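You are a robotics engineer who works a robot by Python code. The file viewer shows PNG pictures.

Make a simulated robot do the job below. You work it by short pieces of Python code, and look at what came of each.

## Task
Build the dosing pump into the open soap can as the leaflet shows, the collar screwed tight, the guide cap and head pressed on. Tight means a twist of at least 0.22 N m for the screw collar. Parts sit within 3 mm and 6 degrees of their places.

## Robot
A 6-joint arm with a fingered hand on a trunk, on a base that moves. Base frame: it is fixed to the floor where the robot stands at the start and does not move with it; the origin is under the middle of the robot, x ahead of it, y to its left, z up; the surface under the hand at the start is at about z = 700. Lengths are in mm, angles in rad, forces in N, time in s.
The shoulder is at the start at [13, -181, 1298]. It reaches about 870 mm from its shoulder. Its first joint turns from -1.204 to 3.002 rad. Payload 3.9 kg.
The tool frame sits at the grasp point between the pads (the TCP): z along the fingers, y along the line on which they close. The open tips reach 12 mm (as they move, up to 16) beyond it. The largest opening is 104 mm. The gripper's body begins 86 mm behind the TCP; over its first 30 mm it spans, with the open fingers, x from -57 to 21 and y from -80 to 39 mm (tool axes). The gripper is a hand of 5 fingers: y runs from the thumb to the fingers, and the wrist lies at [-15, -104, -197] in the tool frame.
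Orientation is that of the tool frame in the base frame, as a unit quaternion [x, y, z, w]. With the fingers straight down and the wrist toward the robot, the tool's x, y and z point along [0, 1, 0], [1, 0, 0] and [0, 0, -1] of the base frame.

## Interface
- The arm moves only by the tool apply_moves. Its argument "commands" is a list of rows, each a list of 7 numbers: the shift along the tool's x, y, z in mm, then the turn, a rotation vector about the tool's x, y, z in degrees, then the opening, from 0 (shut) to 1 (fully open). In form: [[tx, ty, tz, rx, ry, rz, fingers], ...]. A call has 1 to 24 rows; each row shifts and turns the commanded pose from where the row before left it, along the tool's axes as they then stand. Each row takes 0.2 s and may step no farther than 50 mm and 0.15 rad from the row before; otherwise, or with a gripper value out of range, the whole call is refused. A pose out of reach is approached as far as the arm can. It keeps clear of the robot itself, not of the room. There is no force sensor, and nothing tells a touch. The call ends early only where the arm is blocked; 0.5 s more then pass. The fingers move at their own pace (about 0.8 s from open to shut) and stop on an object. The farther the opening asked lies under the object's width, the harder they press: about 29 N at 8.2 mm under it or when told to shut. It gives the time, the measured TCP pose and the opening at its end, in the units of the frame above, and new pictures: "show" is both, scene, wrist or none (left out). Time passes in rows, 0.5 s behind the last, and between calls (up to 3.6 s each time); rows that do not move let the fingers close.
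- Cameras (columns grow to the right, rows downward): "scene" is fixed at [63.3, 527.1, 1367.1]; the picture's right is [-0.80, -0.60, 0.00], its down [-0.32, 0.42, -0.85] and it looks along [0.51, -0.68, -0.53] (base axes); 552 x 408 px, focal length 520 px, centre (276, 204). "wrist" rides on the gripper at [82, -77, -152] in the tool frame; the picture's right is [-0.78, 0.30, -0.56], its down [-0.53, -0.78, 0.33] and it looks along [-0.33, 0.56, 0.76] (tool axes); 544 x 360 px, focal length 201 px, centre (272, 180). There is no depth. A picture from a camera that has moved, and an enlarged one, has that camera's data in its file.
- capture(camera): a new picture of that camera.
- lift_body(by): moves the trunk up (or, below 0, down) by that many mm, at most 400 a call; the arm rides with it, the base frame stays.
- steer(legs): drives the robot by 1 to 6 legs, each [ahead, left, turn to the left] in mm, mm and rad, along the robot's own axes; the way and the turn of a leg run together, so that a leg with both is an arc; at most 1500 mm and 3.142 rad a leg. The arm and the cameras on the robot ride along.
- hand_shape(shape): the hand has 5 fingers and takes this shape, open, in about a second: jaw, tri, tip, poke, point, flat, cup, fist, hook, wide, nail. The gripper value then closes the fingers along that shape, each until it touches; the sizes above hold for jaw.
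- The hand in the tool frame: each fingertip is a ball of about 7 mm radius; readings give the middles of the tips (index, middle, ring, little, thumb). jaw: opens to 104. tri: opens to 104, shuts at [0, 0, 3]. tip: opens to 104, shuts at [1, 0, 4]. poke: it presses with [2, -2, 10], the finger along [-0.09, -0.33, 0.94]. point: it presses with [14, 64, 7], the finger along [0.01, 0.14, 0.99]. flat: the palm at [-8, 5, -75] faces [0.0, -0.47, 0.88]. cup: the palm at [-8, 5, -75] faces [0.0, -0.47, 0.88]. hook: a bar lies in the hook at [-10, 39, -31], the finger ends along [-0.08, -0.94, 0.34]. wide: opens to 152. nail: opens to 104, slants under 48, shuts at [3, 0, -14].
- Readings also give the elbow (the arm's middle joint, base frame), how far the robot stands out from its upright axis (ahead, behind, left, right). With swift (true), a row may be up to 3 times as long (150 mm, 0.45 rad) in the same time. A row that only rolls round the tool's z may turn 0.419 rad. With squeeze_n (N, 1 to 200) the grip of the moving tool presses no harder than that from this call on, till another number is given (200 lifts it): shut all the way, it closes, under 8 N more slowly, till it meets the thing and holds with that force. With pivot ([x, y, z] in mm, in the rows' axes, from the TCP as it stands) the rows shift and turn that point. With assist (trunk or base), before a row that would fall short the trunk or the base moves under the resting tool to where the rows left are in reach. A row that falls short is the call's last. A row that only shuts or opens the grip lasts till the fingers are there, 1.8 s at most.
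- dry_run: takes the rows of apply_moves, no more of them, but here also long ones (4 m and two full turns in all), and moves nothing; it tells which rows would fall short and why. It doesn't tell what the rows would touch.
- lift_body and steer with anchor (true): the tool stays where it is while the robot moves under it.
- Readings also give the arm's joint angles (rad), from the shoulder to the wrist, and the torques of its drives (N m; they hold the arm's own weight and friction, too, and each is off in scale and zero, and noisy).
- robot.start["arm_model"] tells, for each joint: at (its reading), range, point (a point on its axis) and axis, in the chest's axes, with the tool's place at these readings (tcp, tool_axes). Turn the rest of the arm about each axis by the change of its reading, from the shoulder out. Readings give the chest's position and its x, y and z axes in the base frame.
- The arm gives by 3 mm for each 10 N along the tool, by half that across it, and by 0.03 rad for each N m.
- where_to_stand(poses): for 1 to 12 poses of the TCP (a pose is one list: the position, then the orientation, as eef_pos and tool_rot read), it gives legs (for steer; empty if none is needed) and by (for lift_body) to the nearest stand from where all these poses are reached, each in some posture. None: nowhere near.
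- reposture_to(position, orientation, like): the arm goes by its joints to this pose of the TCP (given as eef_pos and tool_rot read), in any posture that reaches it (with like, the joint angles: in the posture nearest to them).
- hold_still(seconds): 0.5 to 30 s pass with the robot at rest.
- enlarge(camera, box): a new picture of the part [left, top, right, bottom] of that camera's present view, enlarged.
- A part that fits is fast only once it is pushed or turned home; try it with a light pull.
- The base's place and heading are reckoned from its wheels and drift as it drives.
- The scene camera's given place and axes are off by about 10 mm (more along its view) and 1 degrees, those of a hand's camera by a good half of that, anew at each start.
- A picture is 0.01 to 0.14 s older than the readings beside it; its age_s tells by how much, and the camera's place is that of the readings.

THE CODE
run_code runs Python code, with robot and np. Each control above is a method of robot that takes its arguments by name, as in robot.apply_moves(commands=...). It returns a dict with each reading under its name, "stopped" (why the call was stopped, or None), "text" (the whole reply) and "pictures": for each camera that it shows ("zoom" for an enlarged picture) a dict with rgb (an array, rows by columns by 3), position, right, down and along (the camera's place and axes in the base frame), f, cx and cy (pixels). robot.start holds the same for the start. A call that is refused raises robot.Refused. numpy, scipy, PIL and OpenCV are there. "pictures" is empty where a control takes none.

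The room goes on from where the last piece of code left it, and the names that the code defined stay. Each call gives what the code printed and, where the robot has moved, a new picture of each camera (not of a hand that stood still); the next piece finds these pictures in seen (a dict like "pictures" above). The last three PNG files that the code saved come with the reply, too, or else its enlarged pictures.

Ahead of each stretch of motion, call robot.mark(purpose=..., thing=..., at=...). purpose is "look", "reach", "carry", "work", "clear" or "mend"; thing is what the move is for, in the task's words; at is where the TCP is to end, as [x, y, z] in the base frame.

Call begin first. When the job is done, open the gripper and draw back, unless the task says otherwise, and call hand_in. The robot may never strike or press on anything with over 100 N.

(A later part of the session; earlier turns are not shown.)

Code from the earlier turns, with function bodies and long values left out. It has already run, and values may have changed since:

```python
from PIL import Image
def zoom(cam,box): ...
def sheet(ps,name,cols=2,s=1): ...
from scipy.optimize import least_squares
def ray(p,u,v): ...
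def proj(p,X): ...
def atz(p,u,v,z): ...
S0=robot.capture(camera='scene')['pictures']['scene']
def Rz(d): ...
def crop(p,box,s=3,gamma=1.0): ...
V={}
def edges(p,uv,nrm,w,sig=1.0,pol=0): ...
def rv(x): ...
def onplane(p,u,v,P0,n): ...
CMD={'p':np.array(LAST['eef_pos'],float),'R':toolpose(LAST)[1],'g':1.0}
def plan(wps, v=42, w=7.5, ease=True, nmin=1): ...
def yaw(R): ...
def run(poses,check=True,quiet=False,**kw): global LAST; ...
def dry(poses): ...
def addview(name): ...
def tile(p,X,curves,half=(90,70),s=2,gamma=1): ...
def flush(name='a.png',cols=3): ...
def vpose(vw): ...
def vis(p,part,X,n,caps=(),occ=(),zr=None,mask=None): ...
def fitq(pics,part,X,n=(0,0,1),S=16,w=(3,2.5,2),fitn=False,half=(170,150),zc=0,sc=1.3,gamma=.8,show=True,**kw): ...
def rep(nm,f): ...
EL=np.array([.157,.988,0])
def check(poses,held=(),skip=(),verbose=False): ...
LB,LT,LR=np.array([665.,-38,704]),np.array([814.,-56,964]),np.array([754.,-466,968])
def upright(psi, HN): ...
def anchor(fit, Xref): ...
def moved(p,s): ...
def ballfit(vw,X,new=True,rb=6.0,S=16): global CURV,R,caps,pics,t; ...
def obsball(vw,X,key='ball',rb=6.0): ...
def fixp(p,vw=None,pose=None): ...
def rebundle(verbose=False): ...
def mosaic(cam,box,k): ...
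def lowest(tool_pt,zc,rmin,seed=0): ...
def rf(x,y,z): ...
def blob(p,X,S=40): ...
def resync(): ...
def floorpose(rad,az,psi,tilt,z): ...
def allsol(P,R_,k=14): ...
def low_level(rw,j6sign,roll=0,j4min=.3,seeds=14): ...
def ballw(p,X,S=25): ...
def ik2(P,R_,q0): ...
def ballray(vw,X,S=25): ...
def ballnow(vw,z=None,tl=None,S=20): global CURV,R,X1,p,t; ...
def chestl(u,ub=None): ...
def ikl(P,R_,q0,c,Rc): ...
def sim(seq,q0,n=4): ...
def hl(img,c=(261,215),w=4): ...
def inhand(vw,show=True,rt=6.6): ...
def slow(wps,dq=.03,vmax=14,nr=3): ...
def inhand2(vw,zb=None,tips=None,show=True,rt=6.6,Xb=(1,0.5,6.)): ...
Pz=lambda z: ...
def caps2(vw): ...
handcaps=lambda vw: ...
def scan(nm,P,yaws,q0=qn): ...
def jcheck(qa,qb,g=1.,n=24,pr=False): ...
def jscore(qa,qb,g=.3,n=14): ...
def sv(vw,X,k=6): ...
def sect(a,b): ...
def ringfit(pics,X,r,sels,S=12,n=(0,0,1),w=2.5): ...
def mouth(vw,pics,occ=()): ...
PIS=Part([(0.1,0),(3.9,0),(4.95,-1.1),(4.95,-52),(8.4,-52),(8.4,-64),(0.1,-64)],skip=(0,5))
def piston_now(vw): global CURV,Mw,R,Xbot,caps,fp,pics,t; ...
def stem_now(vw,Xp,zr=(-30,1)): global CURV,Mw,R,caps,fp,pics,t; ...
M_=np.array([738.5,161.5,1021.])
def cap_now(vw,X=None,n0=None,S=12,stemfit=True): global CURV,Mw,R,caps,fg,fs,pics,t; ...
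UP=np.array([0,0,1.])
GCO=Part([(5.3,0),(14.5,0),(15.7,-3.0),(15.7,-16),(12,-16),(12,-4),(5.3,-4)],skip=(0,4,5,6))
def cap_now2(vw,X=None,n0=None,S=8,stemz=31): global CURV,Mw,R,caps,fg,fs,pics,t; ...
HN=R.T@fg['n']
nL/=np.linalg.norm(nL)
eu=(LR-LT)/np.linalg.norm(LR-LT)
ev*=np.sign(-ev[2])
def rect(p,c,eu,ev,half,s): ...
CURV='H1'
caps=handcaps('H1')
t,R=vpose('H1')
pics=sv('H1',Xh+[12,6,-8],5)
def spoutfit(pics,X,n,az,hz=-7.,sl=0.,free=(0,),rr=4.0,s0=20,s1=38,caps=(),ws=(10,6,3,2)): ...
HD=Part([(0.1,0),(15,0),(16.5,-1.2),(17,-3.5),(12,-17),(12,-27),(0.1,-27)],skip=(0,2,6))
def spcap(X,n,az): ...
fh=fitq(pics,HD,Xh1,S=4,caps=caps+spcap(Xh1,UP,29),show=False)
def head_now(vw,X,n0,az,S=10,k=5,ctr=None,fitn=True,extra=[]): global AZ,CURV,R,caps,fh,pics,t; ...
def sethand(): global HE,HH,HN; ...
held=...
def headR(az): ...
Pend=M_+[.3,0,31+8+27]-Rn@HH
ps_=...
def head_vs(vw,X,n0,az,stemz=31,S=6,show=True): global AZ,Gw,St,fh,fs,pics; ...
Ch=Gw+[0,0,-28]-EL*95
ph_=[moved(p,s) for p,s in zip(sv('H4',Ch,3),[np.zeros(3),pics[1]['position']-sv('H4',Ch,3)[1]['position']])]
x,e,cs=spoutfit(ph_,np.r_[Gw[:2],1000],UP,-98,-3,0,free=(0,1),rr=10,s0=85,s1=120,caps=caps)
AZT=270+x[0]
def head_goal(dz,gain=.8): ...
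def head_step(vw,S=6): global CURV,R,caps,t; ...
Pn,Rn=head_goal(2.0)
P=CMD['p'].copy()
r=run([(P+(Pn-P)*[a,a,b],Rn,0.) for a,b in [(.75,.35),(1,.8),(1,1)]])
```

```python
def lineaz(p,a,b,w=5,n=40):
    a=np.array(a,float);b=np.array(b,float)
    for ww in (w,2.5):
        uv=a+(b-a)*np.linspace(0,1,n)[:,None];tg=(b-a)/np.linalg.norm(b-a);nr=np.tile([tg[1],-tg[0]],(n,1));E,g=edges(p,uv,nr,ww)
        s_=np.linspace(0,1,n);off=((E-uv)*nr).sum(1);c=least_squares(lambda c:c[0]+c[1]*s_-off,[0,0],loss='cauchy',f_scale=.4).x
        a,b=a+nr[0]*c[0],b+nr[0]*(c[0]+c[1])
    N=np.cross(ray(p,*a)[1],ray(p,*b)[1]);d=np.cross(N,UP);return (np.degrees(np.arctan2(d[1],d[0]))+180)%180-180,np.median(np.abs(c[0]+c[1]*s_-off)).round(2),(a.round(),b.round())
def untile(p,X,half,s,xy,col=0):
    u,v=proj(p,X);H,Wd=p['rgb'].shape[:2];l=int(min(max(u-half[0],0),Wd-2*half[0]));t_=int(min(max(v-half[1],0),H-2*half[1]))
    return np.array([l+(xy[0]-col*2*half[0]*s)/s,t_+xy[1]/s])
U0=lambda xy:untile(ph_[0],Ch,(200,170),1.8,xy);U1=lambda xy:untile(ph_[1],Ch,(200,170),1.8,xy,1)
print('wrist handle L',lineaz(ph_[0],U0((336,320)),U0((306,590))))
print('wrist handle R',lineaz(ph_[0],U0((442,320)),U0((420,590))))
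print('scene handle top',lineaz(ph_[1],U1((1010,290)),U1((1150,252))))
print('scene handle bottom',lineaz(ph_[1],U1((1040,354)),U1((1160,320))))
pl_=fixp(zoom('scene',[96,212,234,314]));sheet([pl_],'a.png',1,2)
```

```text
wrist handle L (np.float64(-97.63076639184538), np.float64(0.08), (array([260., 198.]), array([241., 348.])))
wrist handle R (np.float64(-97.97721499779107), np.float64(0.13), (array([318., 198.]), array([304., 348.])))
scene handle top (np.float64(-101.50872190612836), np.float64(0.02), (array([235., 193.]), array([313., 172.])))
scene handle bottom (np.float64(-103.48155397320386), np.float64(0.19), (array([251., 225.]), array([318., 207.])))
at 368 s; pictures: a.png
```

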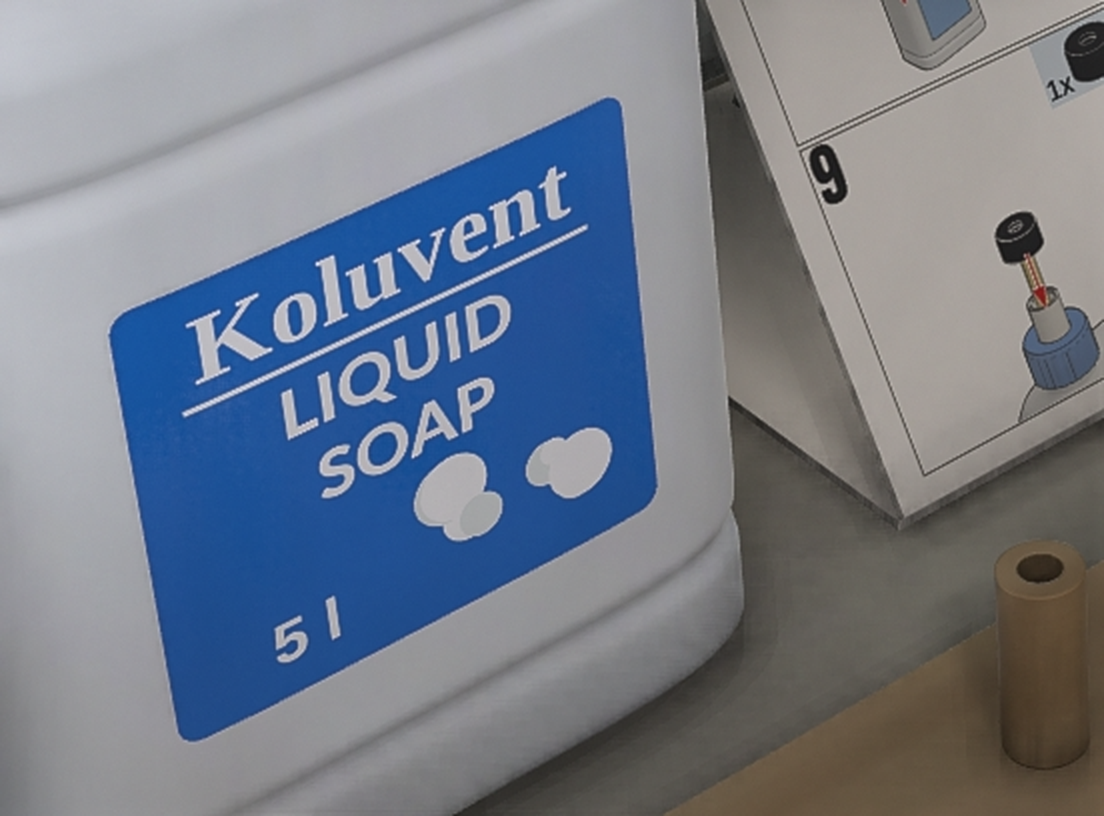

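```python
print('label top',lineaz(pl_,np.array((150,298))/2,np.array((585,105))/2))
print('label bottom',lineaz(pl_,np.array((225,729))/2,np.array((630,515))/2))
pb_=fixp(zoom('scene',[140,270,416,408]));
for nm,a,b in [('board front',(150,398),(370,256))]:
    p0=fixp(robot.capture(camera='scene')['pictures']['scene']);print(nm,lineaz(p0,a,b,w=4))
```

```text
label top (np.float64(-97.22490624742102), np.float64(0.14), (array([ 76., 151.]), array([293.,  54.])))
label bottom (np.float64(-97.19514408184932), np.float64(0.17), (array([113., 365.]), array([316., 259.])))
board front (np.float64(-99.01596277981241), np.float64(0.58), (array([151., 400.]), array([372., 259.])))
at 368 s; pictures: 953_zoom.png
```

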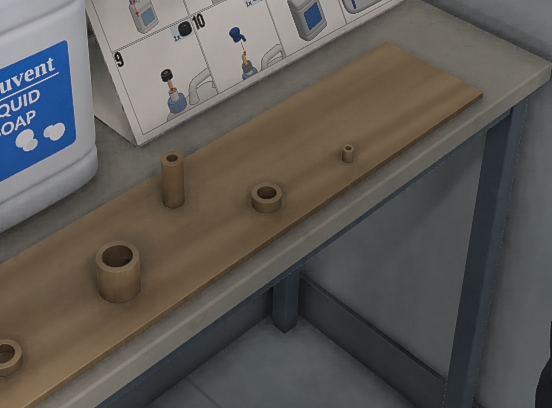

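```python
AZT=172.3;sethand();Pn,Rn=head_goal(2.1,gain=.6);Pn[2]=CMD['p'][2];print(Pn-CMD['p'])
robot.mark(purpose='work',thing='head: press it onto the stem',at=[float(Pn[0]),float(Pn[1]),1060.])
r=run([(Pn+[0,0,-z],Rn,0.) for z in (.6,2.6,5,7.6,10)])
head_step('H6',S=12)
```

```text
[0.86 0.3  0.  ]
t 369.4 cmd [ 738.46  159.8  1065.82] err [ 0.84  0.3  -0.52] rot err [ 0.13 -0.15 -0.09] yaw 65.1 gap 25.3 stopped None
 tips [7.6, 15.4, 2.5] [-8.7, 16.0, 3.5] [-0.1, -18.5, 2.1] q [0.951, 0.335, 0.0, 1.025, 0.674, -1.506, -0.754] tau [27.84, 2.46, 0.23, 6.96, -0.22, 0.92, 0.06] chest [-11.5, 135.3, 1346.8]
cam-tool [ 0.35  0.33 -1.21] view-cmd [ 1.01  0.46 -1.13]
guide [ 738.31  161.32 1025.25] tri [ 738.48  161.38 1024.94] 0.27
head [ 740.72  160.17 1069.09] tilt [ 0.77 -2.23] miss [0.04 0.04] res 0.34
spout 176.1 (wrist 176.0 scene 167.4) top-stem [ 1.62 -0.75 17.04] socket mouth-stem [ 1.26  0.3  -9.94] in hand [-1.25  0.53 -4.36]
at 369 s; pictures: scene, wrist, a.png
```

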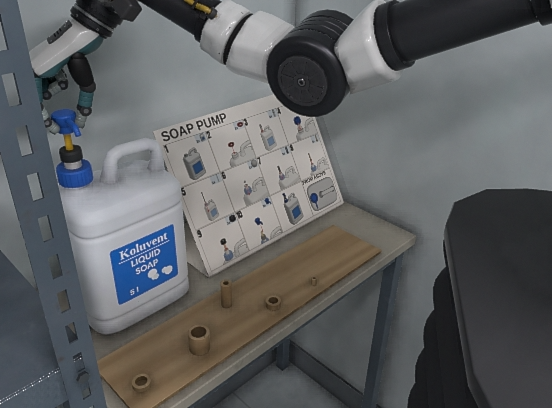

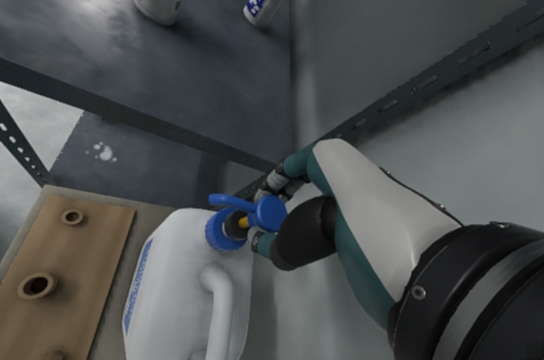

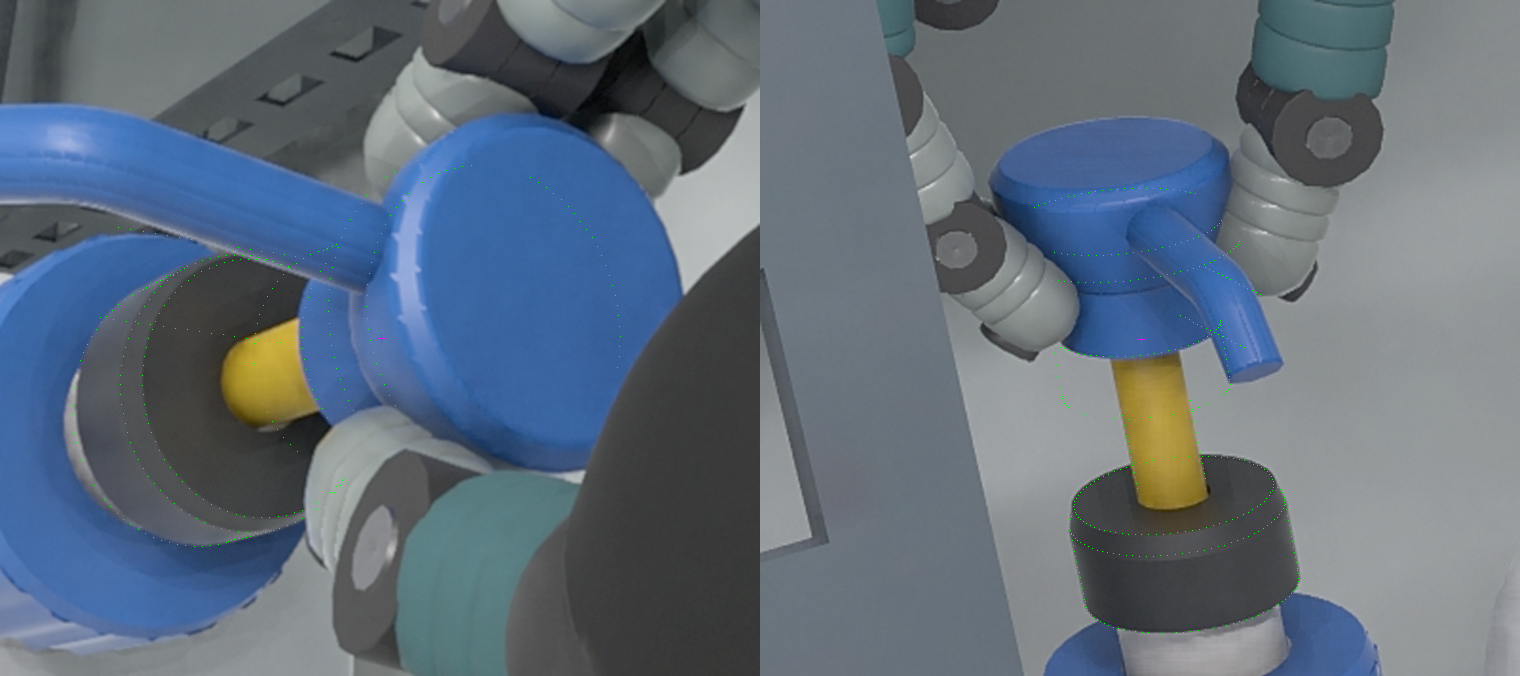

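```python
head_vs('H6',St+[0,0,28.3],UP,172,S=14)
fs=fitq(pics,PIS,St,S=4,caps=caps+spcap(fh['X'],fh['n'],AZ),zr=(-26,1),occ=[(HD,fh['X'],fh['n'])],fitn=True,show=False);rep('stem',fs);print(fs['X']-St)
p=zoom('scene',[40,100,100,160]);sheet([crop(p,(0,0,p['rgb'].shape[1],p['rgb'].shape[0]),2,.7)],'b.png',1)
```

```text
guide [ 738.22  161.41 1025.25] tri [ 738.35  161.46 1025.01] 0.3
head [ 739.33  160.81 1080.36] tilt [0.39 0.41] miss [0.15 0.15] res 0.45
spout 168.0 (wrist 168.0 scene 164.7) top-stem [ 0.31 -0.2  28.31] socket mouth-stem [ 0.13 -0.4   1.32] in hand [  0.08   0.75 -15.66]
stem [ 736.37  161.57 1051.01] tilt [-0.43  0.32] miss [1.19 1.19] res 0.13
[-2.66  0.56 -1.04]
at 369 s; pictures: a.png, b.png
```

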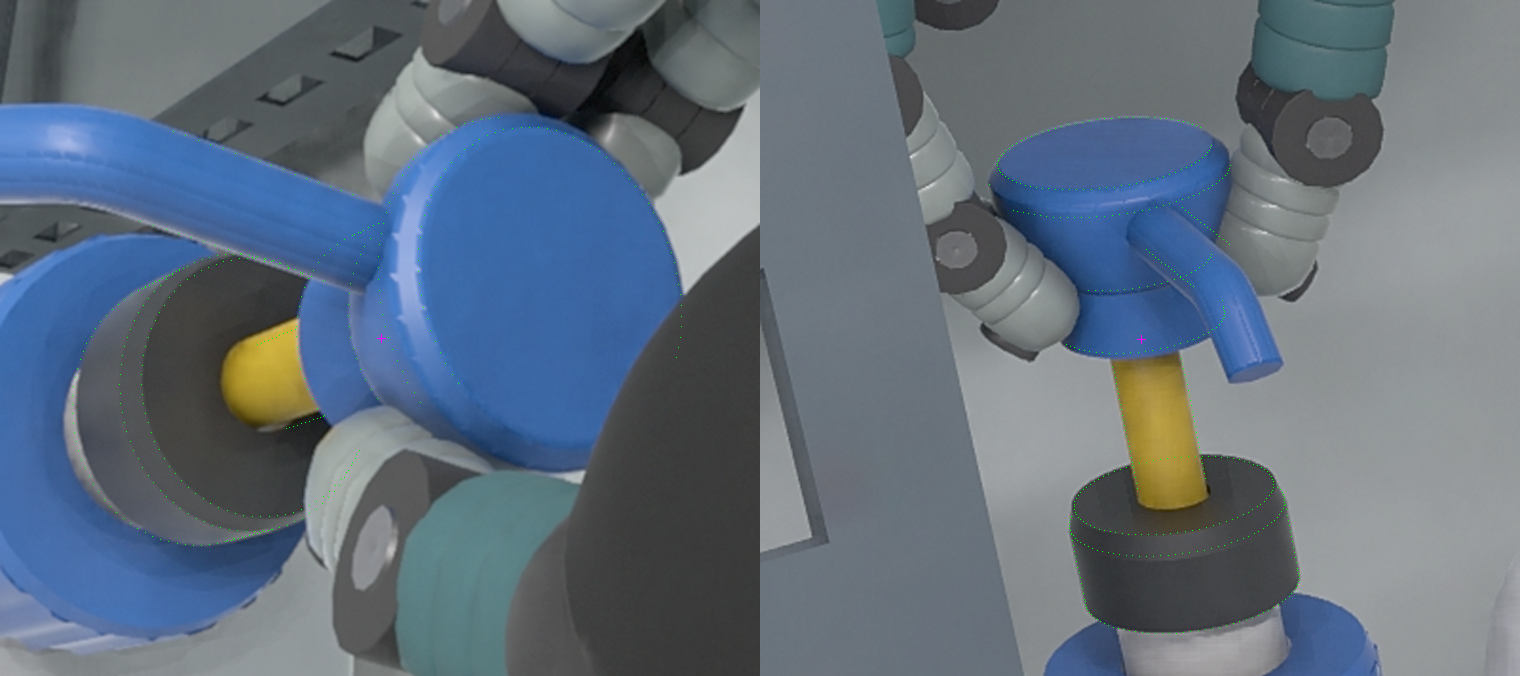

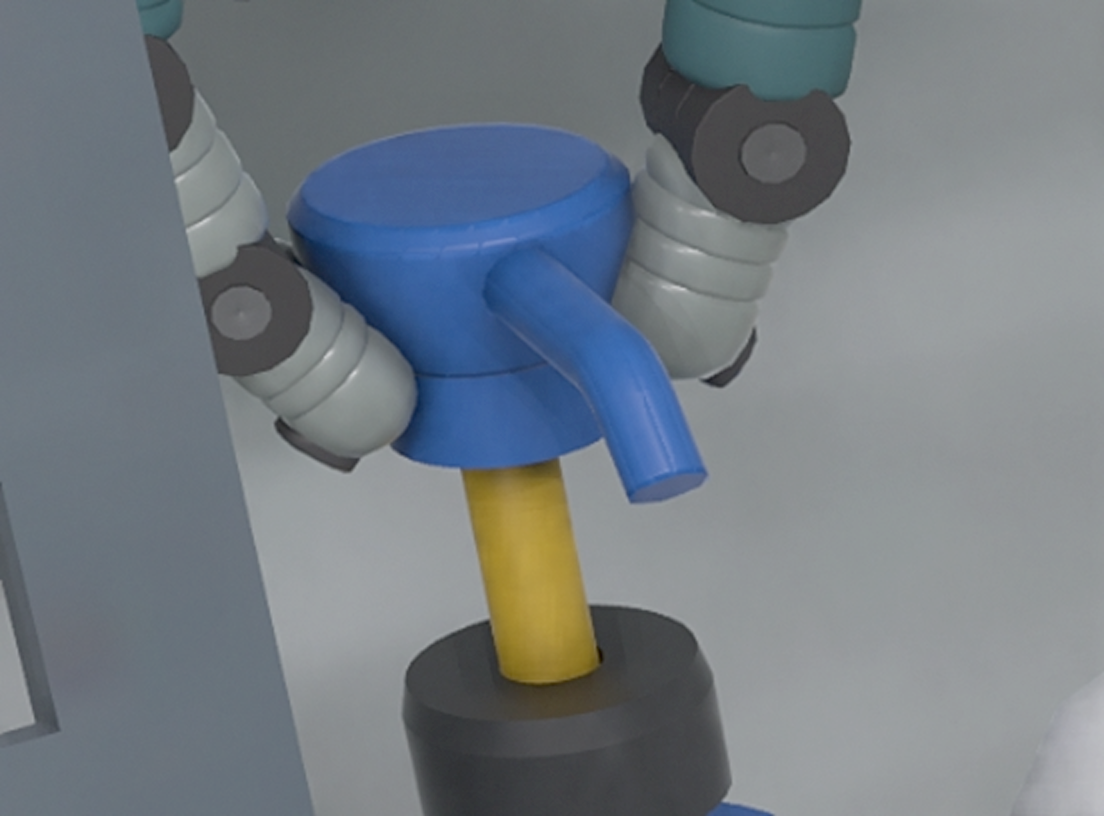

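```python
sethand();Pn,Rn=head_goal(1.3,gain=0);Pn[2]=CMD['p'][2];print(Pn-CMD['p'],yaw(Rn));z0_=fh['X'][2]-St[2]
ps_=[(Pn+[0,0,-z],Rn,0.) for z in (0,1.5,3.5,6)];check(ps_,skip=('head','piston','guide'))
r=run(ps_)
addview('H7');CURV='H7';caps=handcaps('H7');t,R=vpose('H7')
head_vs('H7',St+[0,0,z0_-3],UP,172,S=22)
```

```text
[-0.1   0.42  0.  ] 69.46884751299804
4 rows; unreachable 0 margin [ 0.49 60.46] max dq 0.1 {'neck': (28, 3)}
t 370.8 cmd [ 738.36  160.22 1059.82] err [-0.56  1.48  0.18] rot err [ 0.11 -0.06  0.03] yaw 69.5 gap 21.4 stopped None
 tips [9.2, 14.2, 3.6] [-9.2, 15.9, 3.5] [0.7, -16.6, 2.1] q [0.984, 0.337, 0.0, 0.951, 0.707, -1.513, -0.852] tau [25.87, 2.71, -0.1, 6.27, -0.23, 0.61, 0.02] chest [-13.4, 134.6, 1346.5]
cam-tool [ 0.91 -1.53 -0.7 ] view-cmd [-0.1   0.71 -0.18]
guide [ 737.58  161.27 1025.25] tri [ 737.87  161.5  1025.08] 0.33
head [ 737.23  161.75 1078.09] tilt [-1.51  0.64] miss [0.03 0.03] res 0.4
spout 173.5 (wrist 173.6 scene 169.0) top-stem [-1.14  0.88 26.04] socket mouth-stem [-0.43  0.58 -0.95] in hand [  0.97   0.77 -18.45]
at 371 s; pictures: scene, wrist, a.png
```

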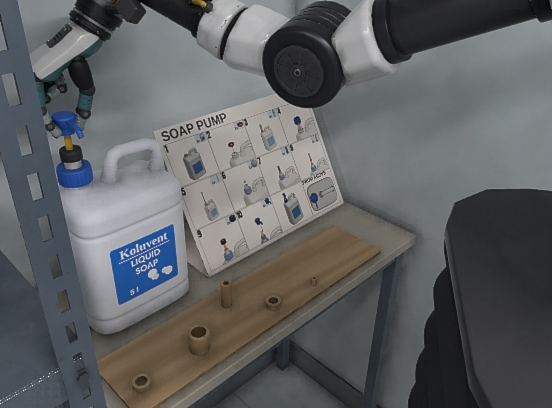

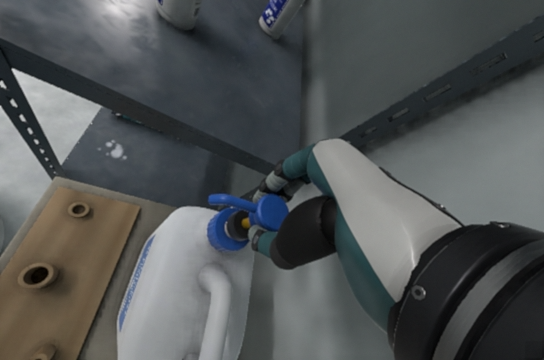

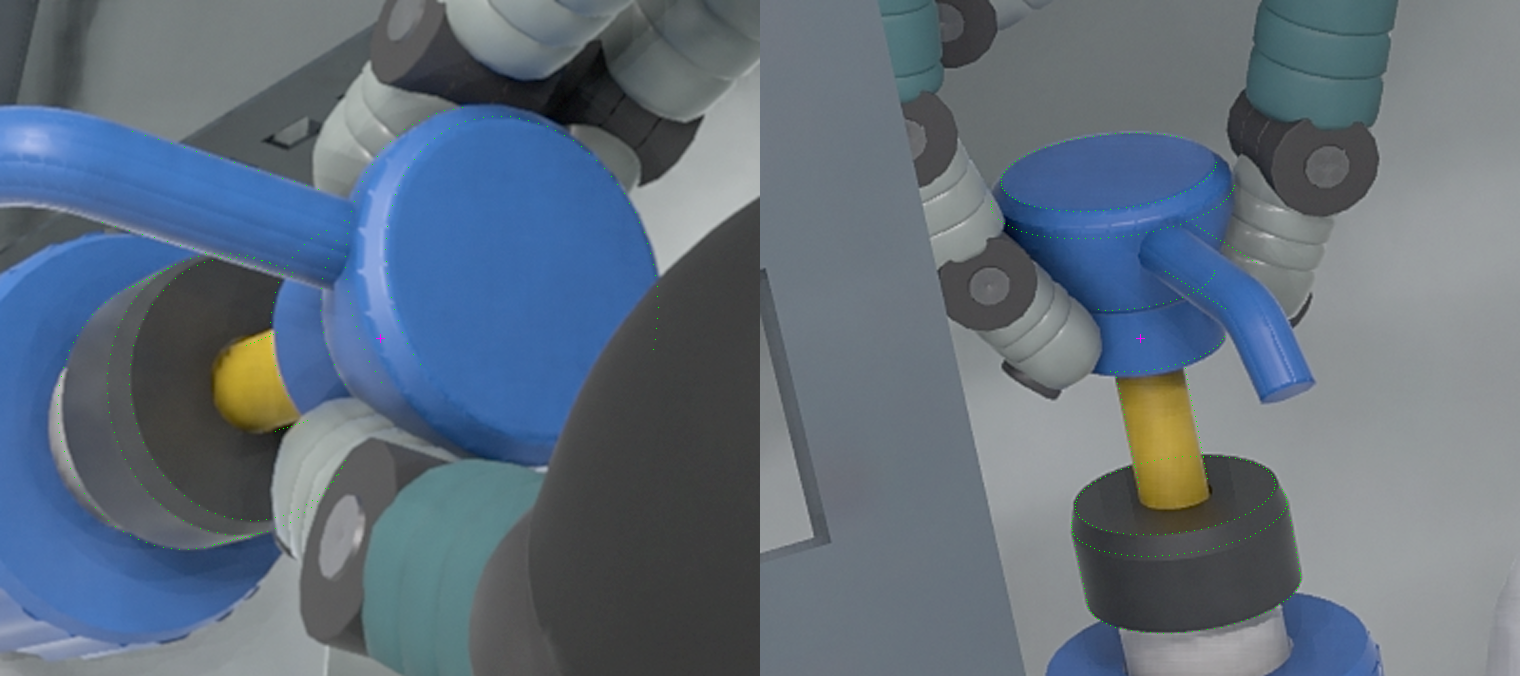

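```python
sethand();Pn,Rn=head_goal(-.95,gain=.8);Pn[2]=CMD['p'][2];print(Pn-CMD['p'],yaw(Rn));z0_=fh['X'][2]-St[2]
r=run([(Pn+[0,0,-z],Rn,0.) for z in (-.7,-.7,1.5,4)],squeeze_n=14)
addview('H8');CURV='H8';caps=handcaps('H8');t,R=vpose('H8')
head_vs('H8',St+[0,0,z0_-2.5],UP,172,S=22)
```

```text
[ 0.6  -0.66  0.  ] 68.25191489542198
t 372.0 cmd [ 738.96  159.56 1055.82] err [-0.46 -0.16  1.88] rot err [ 0.14 -0.19  0.18] yaw 68.4 gap 17.5 stopped None
 tips [9.2, 14.2, 3.6] [-9.5, 15.2, 2.9] [0.2, -14.1, 1.8] q [0.995, 0.34, 0.0, 0.922, 0.712, -1.501, -0.841] tau [24.27, 2.28, -0.1, 5.29, -0.36, 0.67, -0.08] chest [-12.6, 134.2, 1347.3]
cam-tool [1.03 0.36 0.13] view-cmd [0.05 0.02 1.94]
guide [ 737.73  160.37 1025.25] tri [ 738.49  160.92 1024.59] 0.44
head [ 739.28  159.61 1076.14] tilt [ 1.35 -1.3 ] miss [0.19 0.19] res 0.37
spout 173.1 (wrist 172.8 scene 168.7) top-stem [ 0.75 -0.37 24.09] socket mouth-stem [ 0.11  0.25 -2.9 ] in hand [ -0.14   0.53 -18.37]
at 372 s; pictures: scene, wrist, a.png
```

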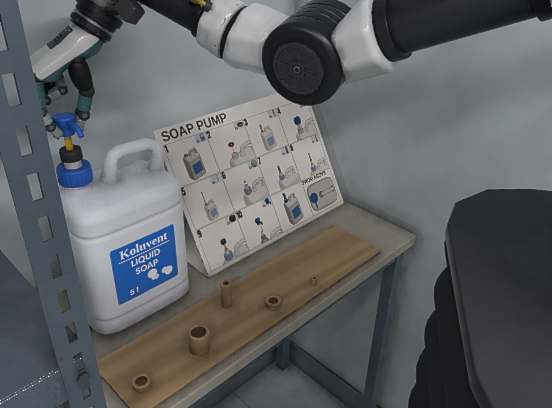

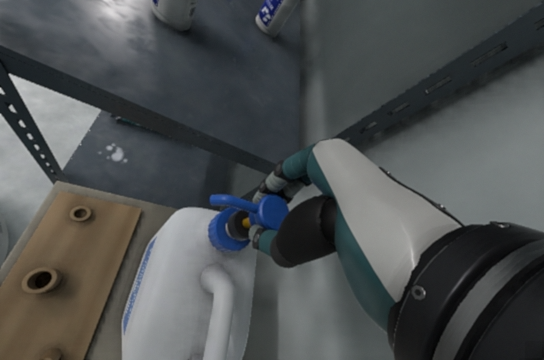

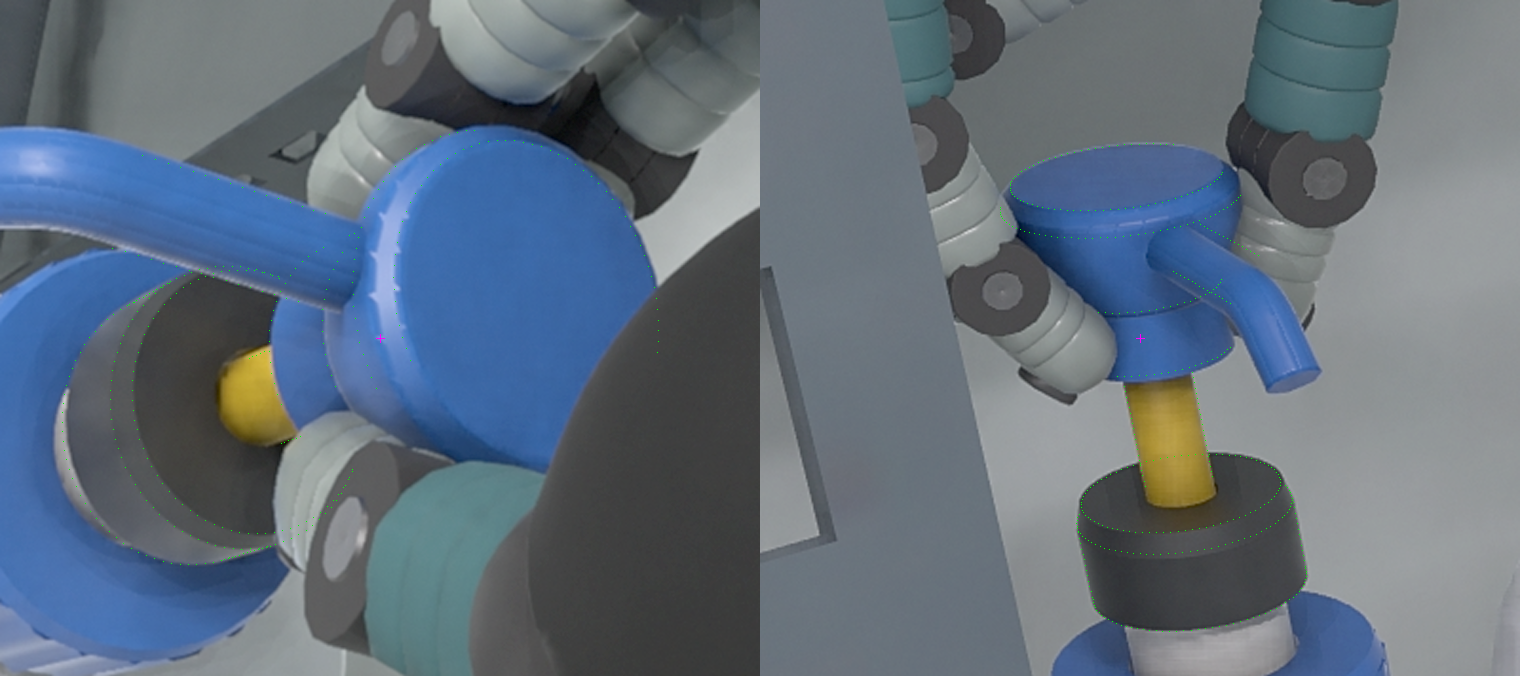

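```python
pz=fixp(zoom('scene',[250,165,342,233]));p00=fixp(S0);c0_=onplane(p00,285,197,LB,nL)
im=rect(pz,c0_,eu,ev,20,24);im=(255*(im/255.)**.6).astype(np.uint8);Image.fromarray(im).save('a.png')
sheet([crop(V['H1']['w'],(205,20,265,100),10,.6),crop(V['H1']['w'],(135,65,195,145),10,.6)],'b.png',2)
```

```text
at 372 s; pictures: a.png, b.png
```

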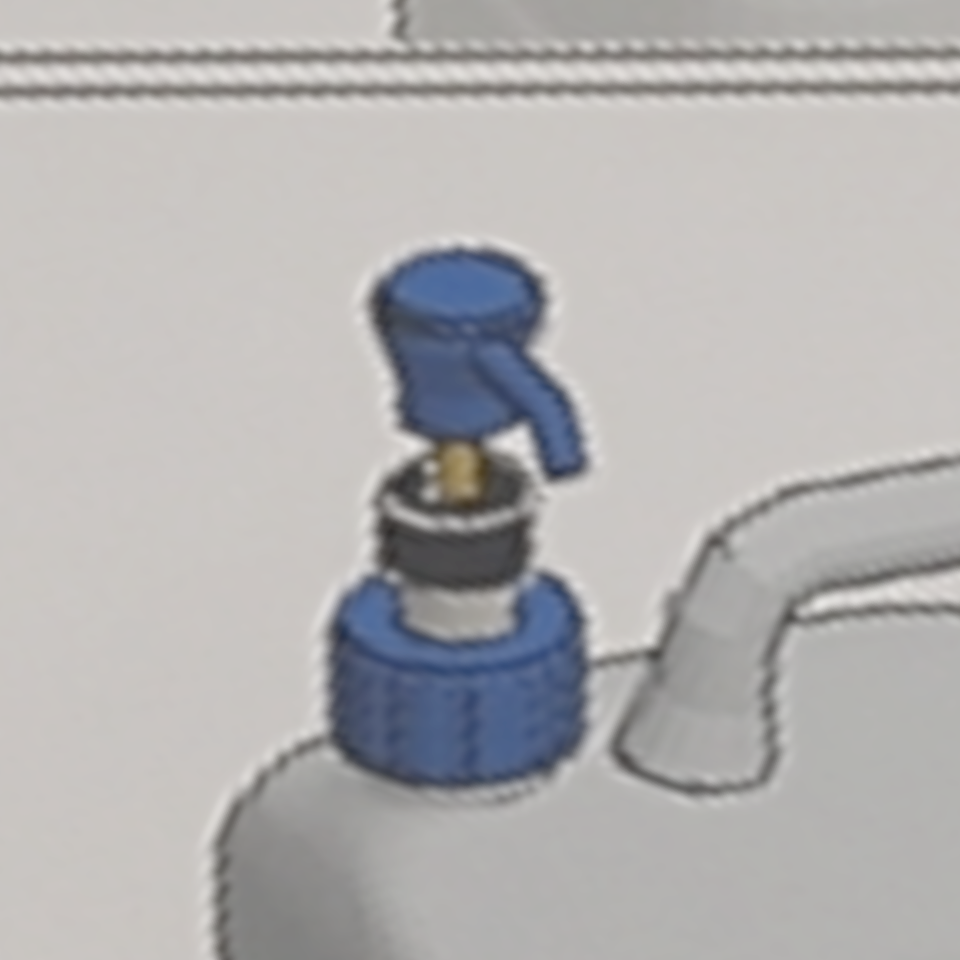

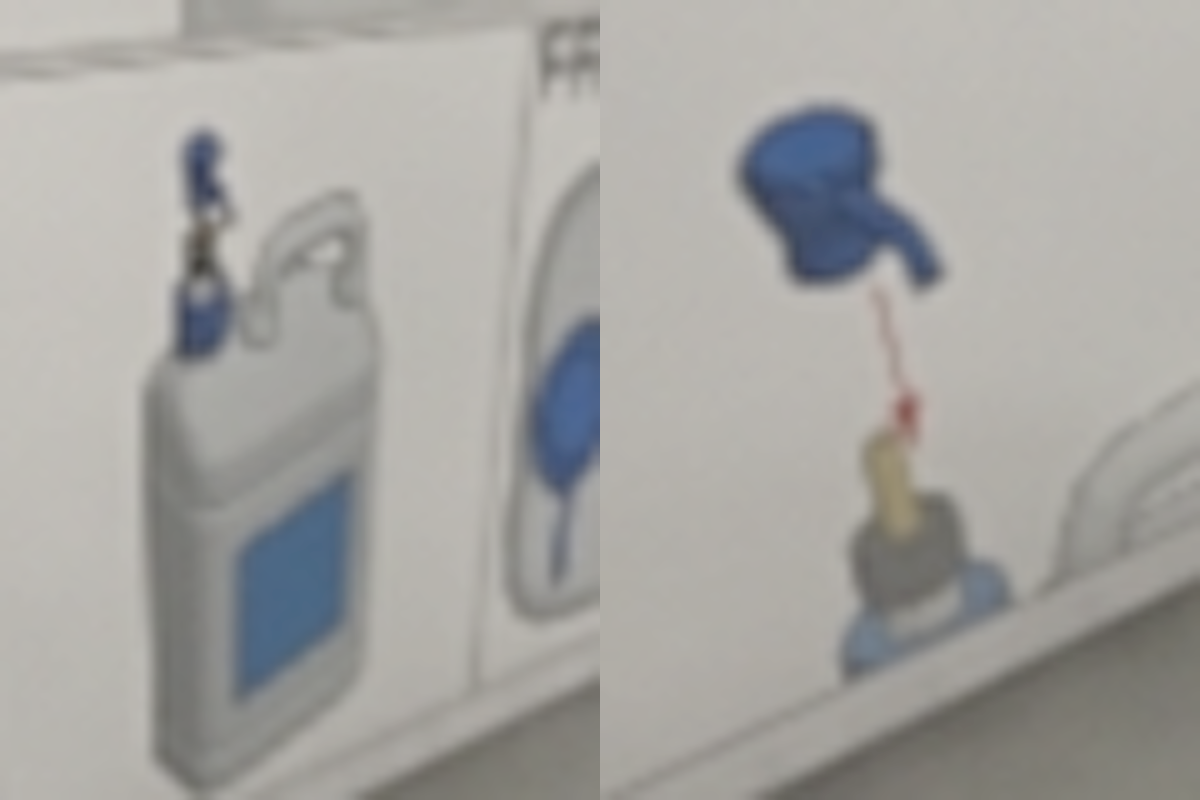

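```python
sethand();Pn,Rn=head_goal(-2.9,gain=.5);Pn[2]=CMD['p'][2];print(Pn-CMD['p'],yaw(Rn));z0_=fh['X'][2]-St[2]
r=run([(Pn+[0,0,-z],Rn,0.) for z in (0.3,2.3,4.6,7,9)],squeeze_n=24)
addview('H9');CURV='H9';caps=handcaps('H9');t,R=vpose('H9')
head_vs('H9',St+[0,0,z0_-4],UP,172,S=24)
```

```text
[-0.22 -0.15  0.  ] 67.50148611339152
t 373.3 cmd [ 738.74  159.41 1046.82] err [ 0.86 -0.11  7.58] rot err [ 0.26 -0.46 -0.12] yaw 67.4 gap 15.2 stopped None
 tips [10.2, 12.8, 3.7] [-9.2, 14.7, 3.0] [0.2, -14.1, 1.8] q [0.977, 0.333, 0.0, 0.941, 0.691, -1.482, -0.829] tau [17.31, 1.62, -0.3, 3.07, -0.54, 0.36, -0.11] chest [-14.6, 135.6, 1347.3]
cam-tool [-0.42  0.76 -0.09] view-cmd [0.65 0.27 7.53]
guide [ 737.69  160.44 1025.25] tri [ 738.46  160.96 1024.61] 0.43
head [ 738.95  160.32 1073.69] tilt [ 0.71 -0.6 ] miss [0.13 0.13] res 0.34
spout 173.6 (wrist 173.5 scene 169.4) top-stem [ 0.46  0.28 21.64] socket mouth-stem [ 0.13  0.56 -5.36] in hand [  0.38   0.8  -19.33]
at 373 s; pictures: scene, wrist, a.png
```

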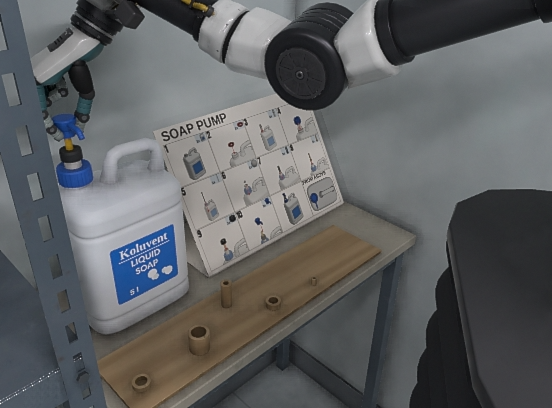

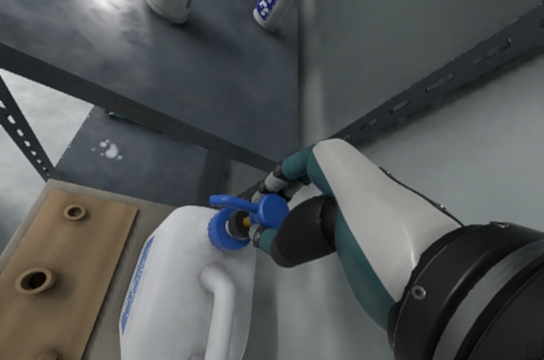

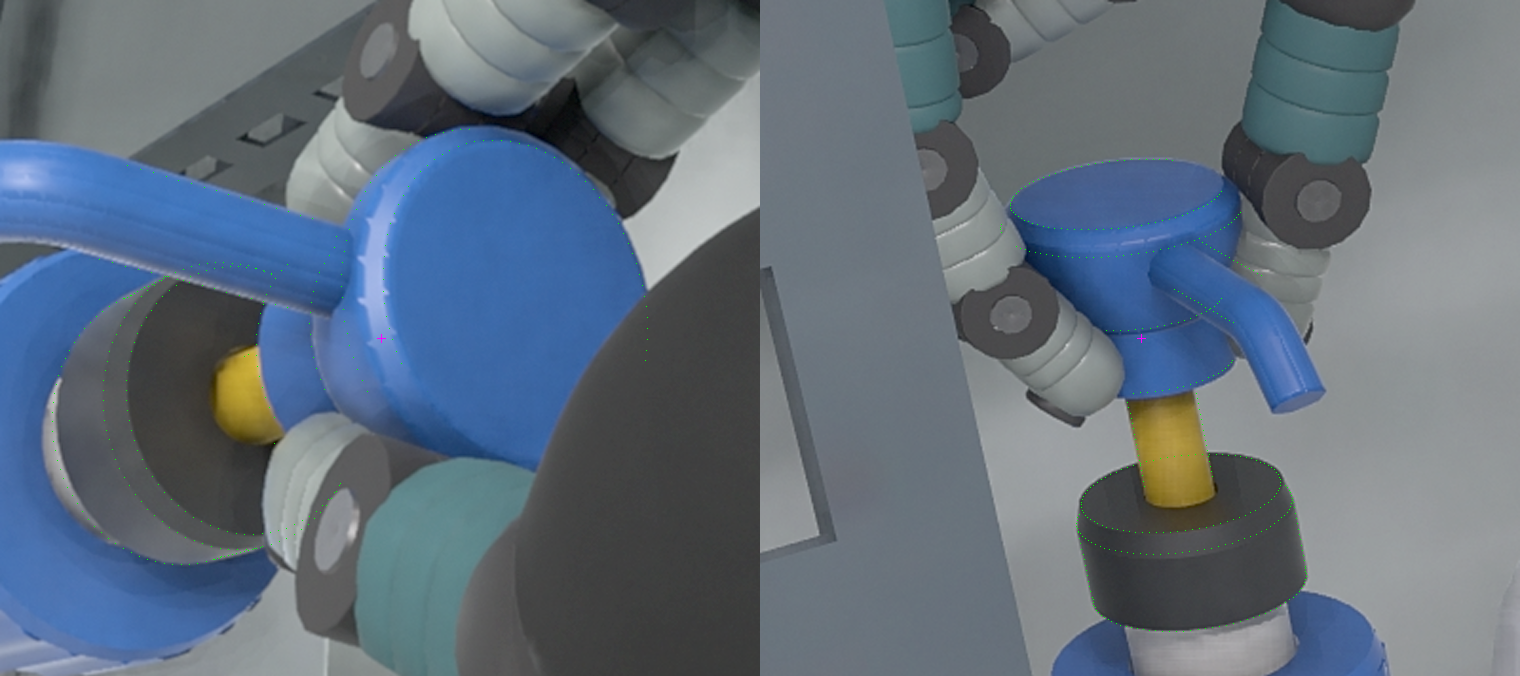

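```python
sethand();Pn=CMD['p'].copy();Rn=Rz(-.9)@CMD['R'];z0_=fh['X'][2]-St[2]
r=run([(Pn+[0,0,-z],Rn,0.) for z in (1.5,4,6.5,9)],squeeze_n=200)
addview('H10');CURV='H10';caps=handcaps('H10');t,R=vpose('H10')
head_vs('H10',St+[0,0,z0_-2.5],UP,172,S=20)
```

```text
t 374.4 cmd [ 738.74  159.41 1037.82] err [ 0.36  0.19 12.08] rot err [ 0.1  -0.66  0.08] yaw 66.7 gap 14.3 stopped None
 tips [10.2, 12.8, 3.7] [-9.0, 14.0, 2.1] [0.2, -14.1, 1.8] q [0.97, 0.332, 0.0, 0.932, 0.684, -1.463, -0.826] tau [14.15, 1.82, -0.41, 0.86, -0.69, 0.06, -0.3] chest [-16.0, 135.4, 1348.3]
cam-tool [-0.03  1.78 -1.72] view-cmd [ 0.35  1.08 11.22]
guide [ 737.67  160.96 1025.25] tri [ 738.17  161.29 1024.88] 0.32
head [ 738.35  160.85 1069.4 ] tilt [-0.43 -0.42] miss [0.22 0.22] res 0.32
spout 172.5 (wrist 172.5 scene 168.6) top-stem [-0.13  0.3  17.35] socket mouth-stem [ 0.08  0.49 -9.65] in hand [  0.47   0.42 -20.36]
at 374 s; pictures: scene, wrist, a.png
```

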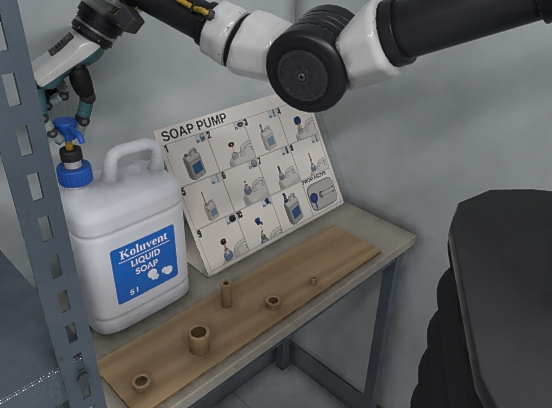

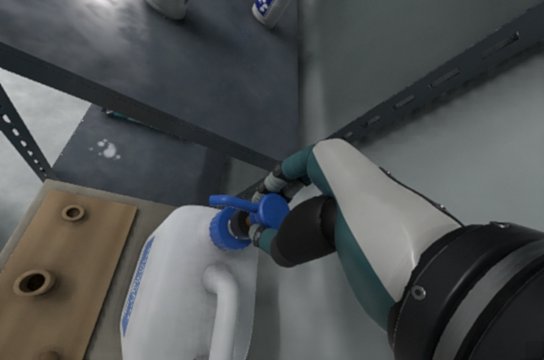

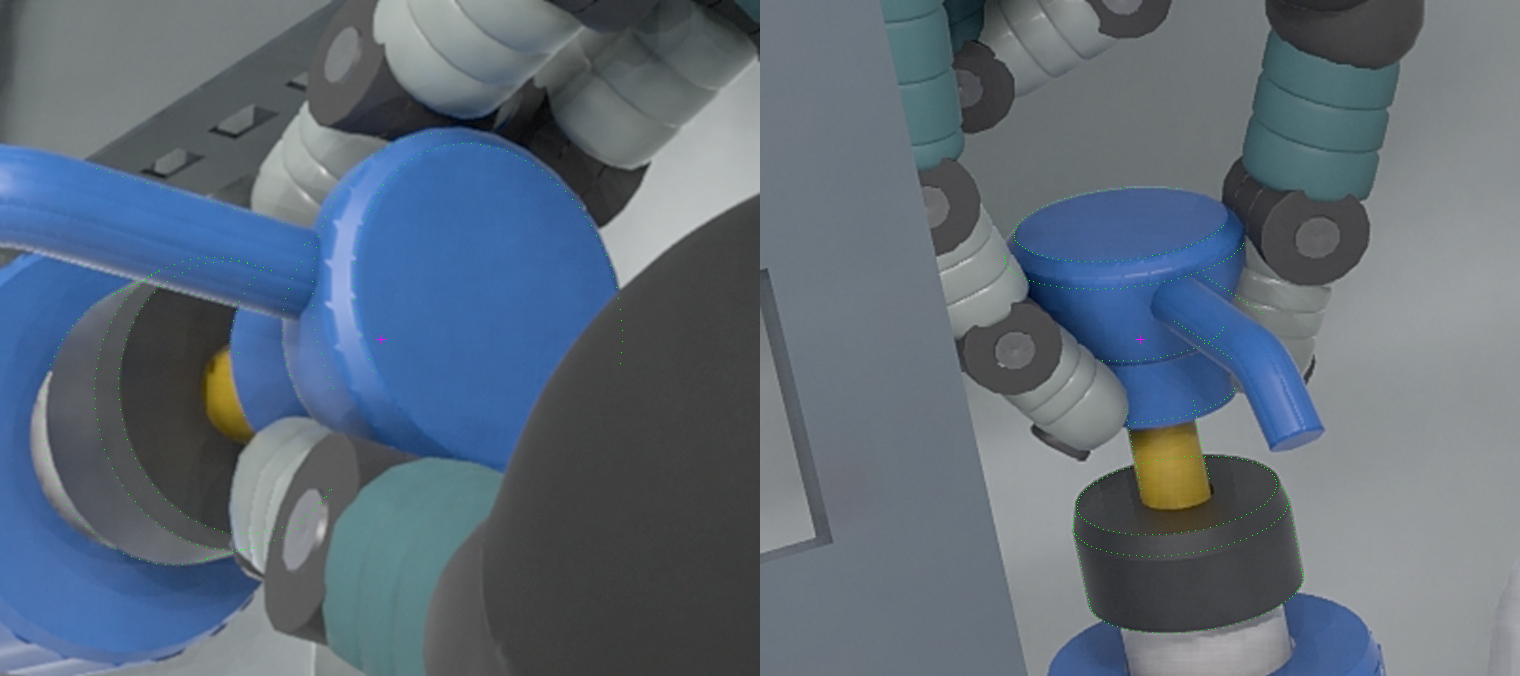

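```python
import inspect
robot.mark(purpose='work',thing='pump head',at=[738.7,159.4,1046])
p=CMD['p'].copy()
r=run([(p+[0,0,-2.5],CMD['R'].copy(),0.),(p+[0,0,-5],CMD['R'].copy(),0.),(p+[0,0,-5],CMD['R'].copy(),0.)],squeeze_n=200)
addview('H11');CURV='H11';caps=handcaps('H11');t,R=vpose('H11');head_vs('H11',St+[0,0,17.5],UP,172,S=12)
```

```text
t 375.1 cmd [ 738.74  159.41 1032.82] err [ 0.16 -0.41 13.98] rot err [ 0.21 -0.68  0.08] yaw 66.7 gap 14.4 stopped None
 tips [10.2, 12.8, 3.7] [-9.0, 14.0, 2.1] [0.2, -14.1, 1.8] q [0.969, 0.33, 0.0, 0.925, 0.684, -1.456, -0.831] tau [10.01, 1.79, -0.09, -0.17, -0.66, -0.1, -0.28] chest [-16.5, 135.2, 1348.2]
cam-tool [1.36 3.26 0.34] view-cmd [ 0.84  1.22 14.14]
guide [ 738.36  161.49 1025.25] tri [ 738.45  161.5  1025.04] 0.42
head [ 738.95  161.59 1069.27] tilt [-0.49 -0.44] miss [0.14 0.14] res 0.33
spout 173.0 (wrist 173.0 scene 168.9) top-stem [-0.21  0.51 17.22] socket mouth-stem [ 0.02  0.72 -9.78] in hand [  0.56   1.11 -22.29]
at 375 s; pictures: scene, wrist, a.png
```

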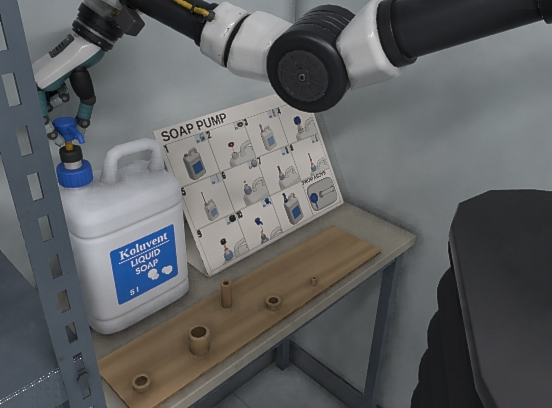

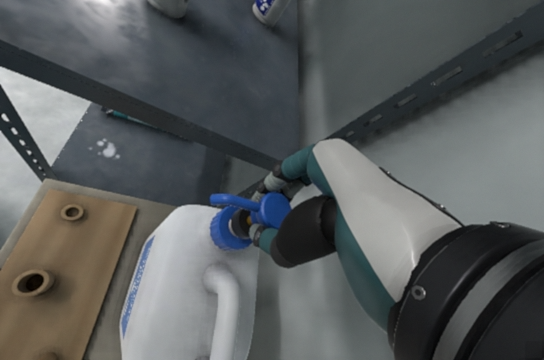

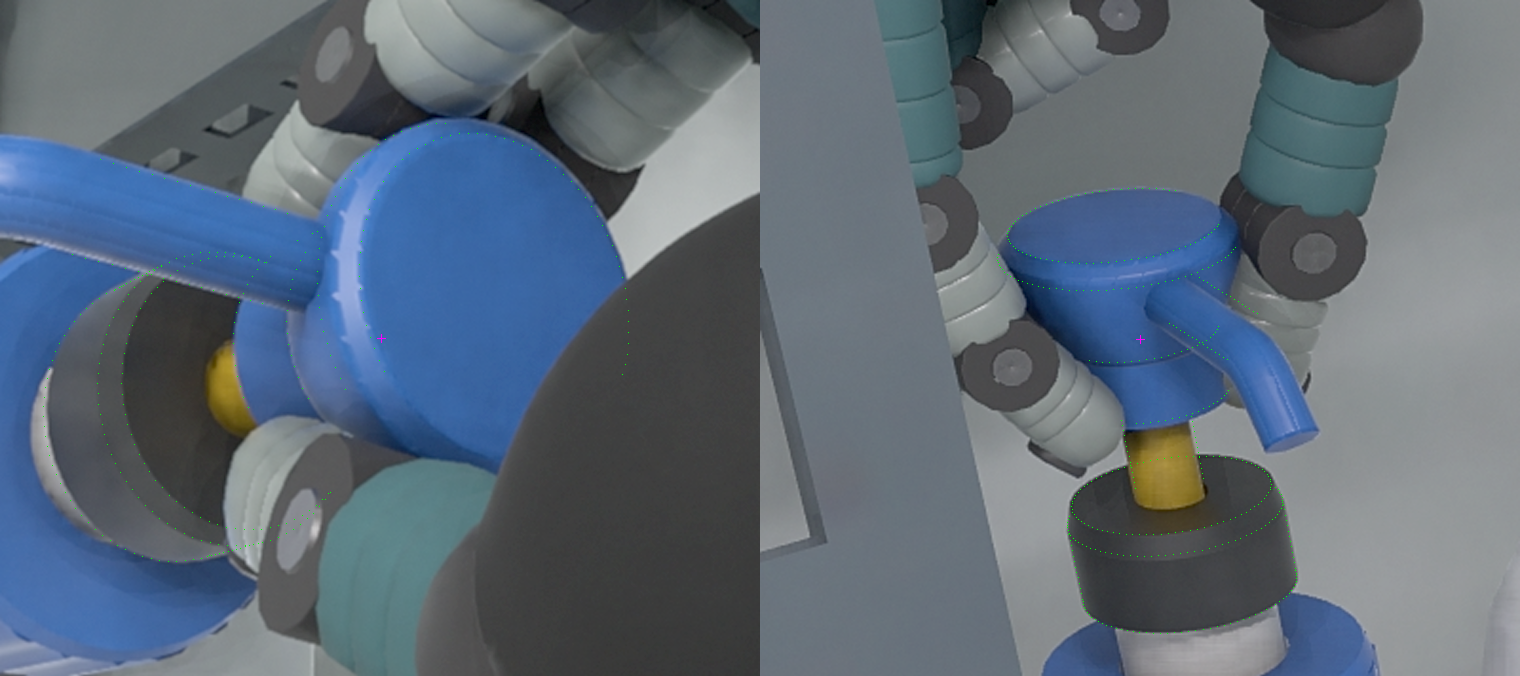

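```python
robot.mark(purpose='work',thing='pump head',at=[738.7,159.4,1048])
p=CMD['p'].copy()
r=run([(p+[0,0,d],CMD['R'].copy(),0.) for d in (5,11,15.5,15.5)])
addview('H12');CURV='H12';caps=handcaps('H12');t,R=vpose('H12');head_vs('H12',St+[0,0,17.5],UP,172,S=12)
```

```text
t 376.0 cmd [ 738.74  159.41 1048.32] err [0.36 0.79 0.18] rot err [-0.1   0.09  0.08] yaw 66.7 gap 13.8 stopped None
 tips [10.2, 12.8, 3.7] [-8.8, 14.1, 2.7] [-0.6, -14.5, 2.3] q [0.969, 0.332, 0.0, 0.941, 0.682, -1.478, -0.817] tau [25.15, 2.39, -0.08, 6.19, -0.47, 0.99, -0.02] chest [-12.4, 135.1, 1345.4]
cam-tool [ 1.54 -0.47 -1.08] view-cmd [ 1.13  0.56 -0.37]
guide [ 738.19  160.96 1025.25] tri [ 738.6  161.2 1024.8] 0.29
head [ 739.16  161.22 1069.44] tilt [0.22 0.26] miss [0.13 0.13] res 0.32
spout 173.0 (wrist 172.9 scene 169.0) top-stem [ 0.17  0.66 17.39] socket mouth-stem [ 0.06  0.53 -9.61] in hand [  0.99   1.1  -21.48]
at 376 s; pictures: scene, wrist, a.png
```

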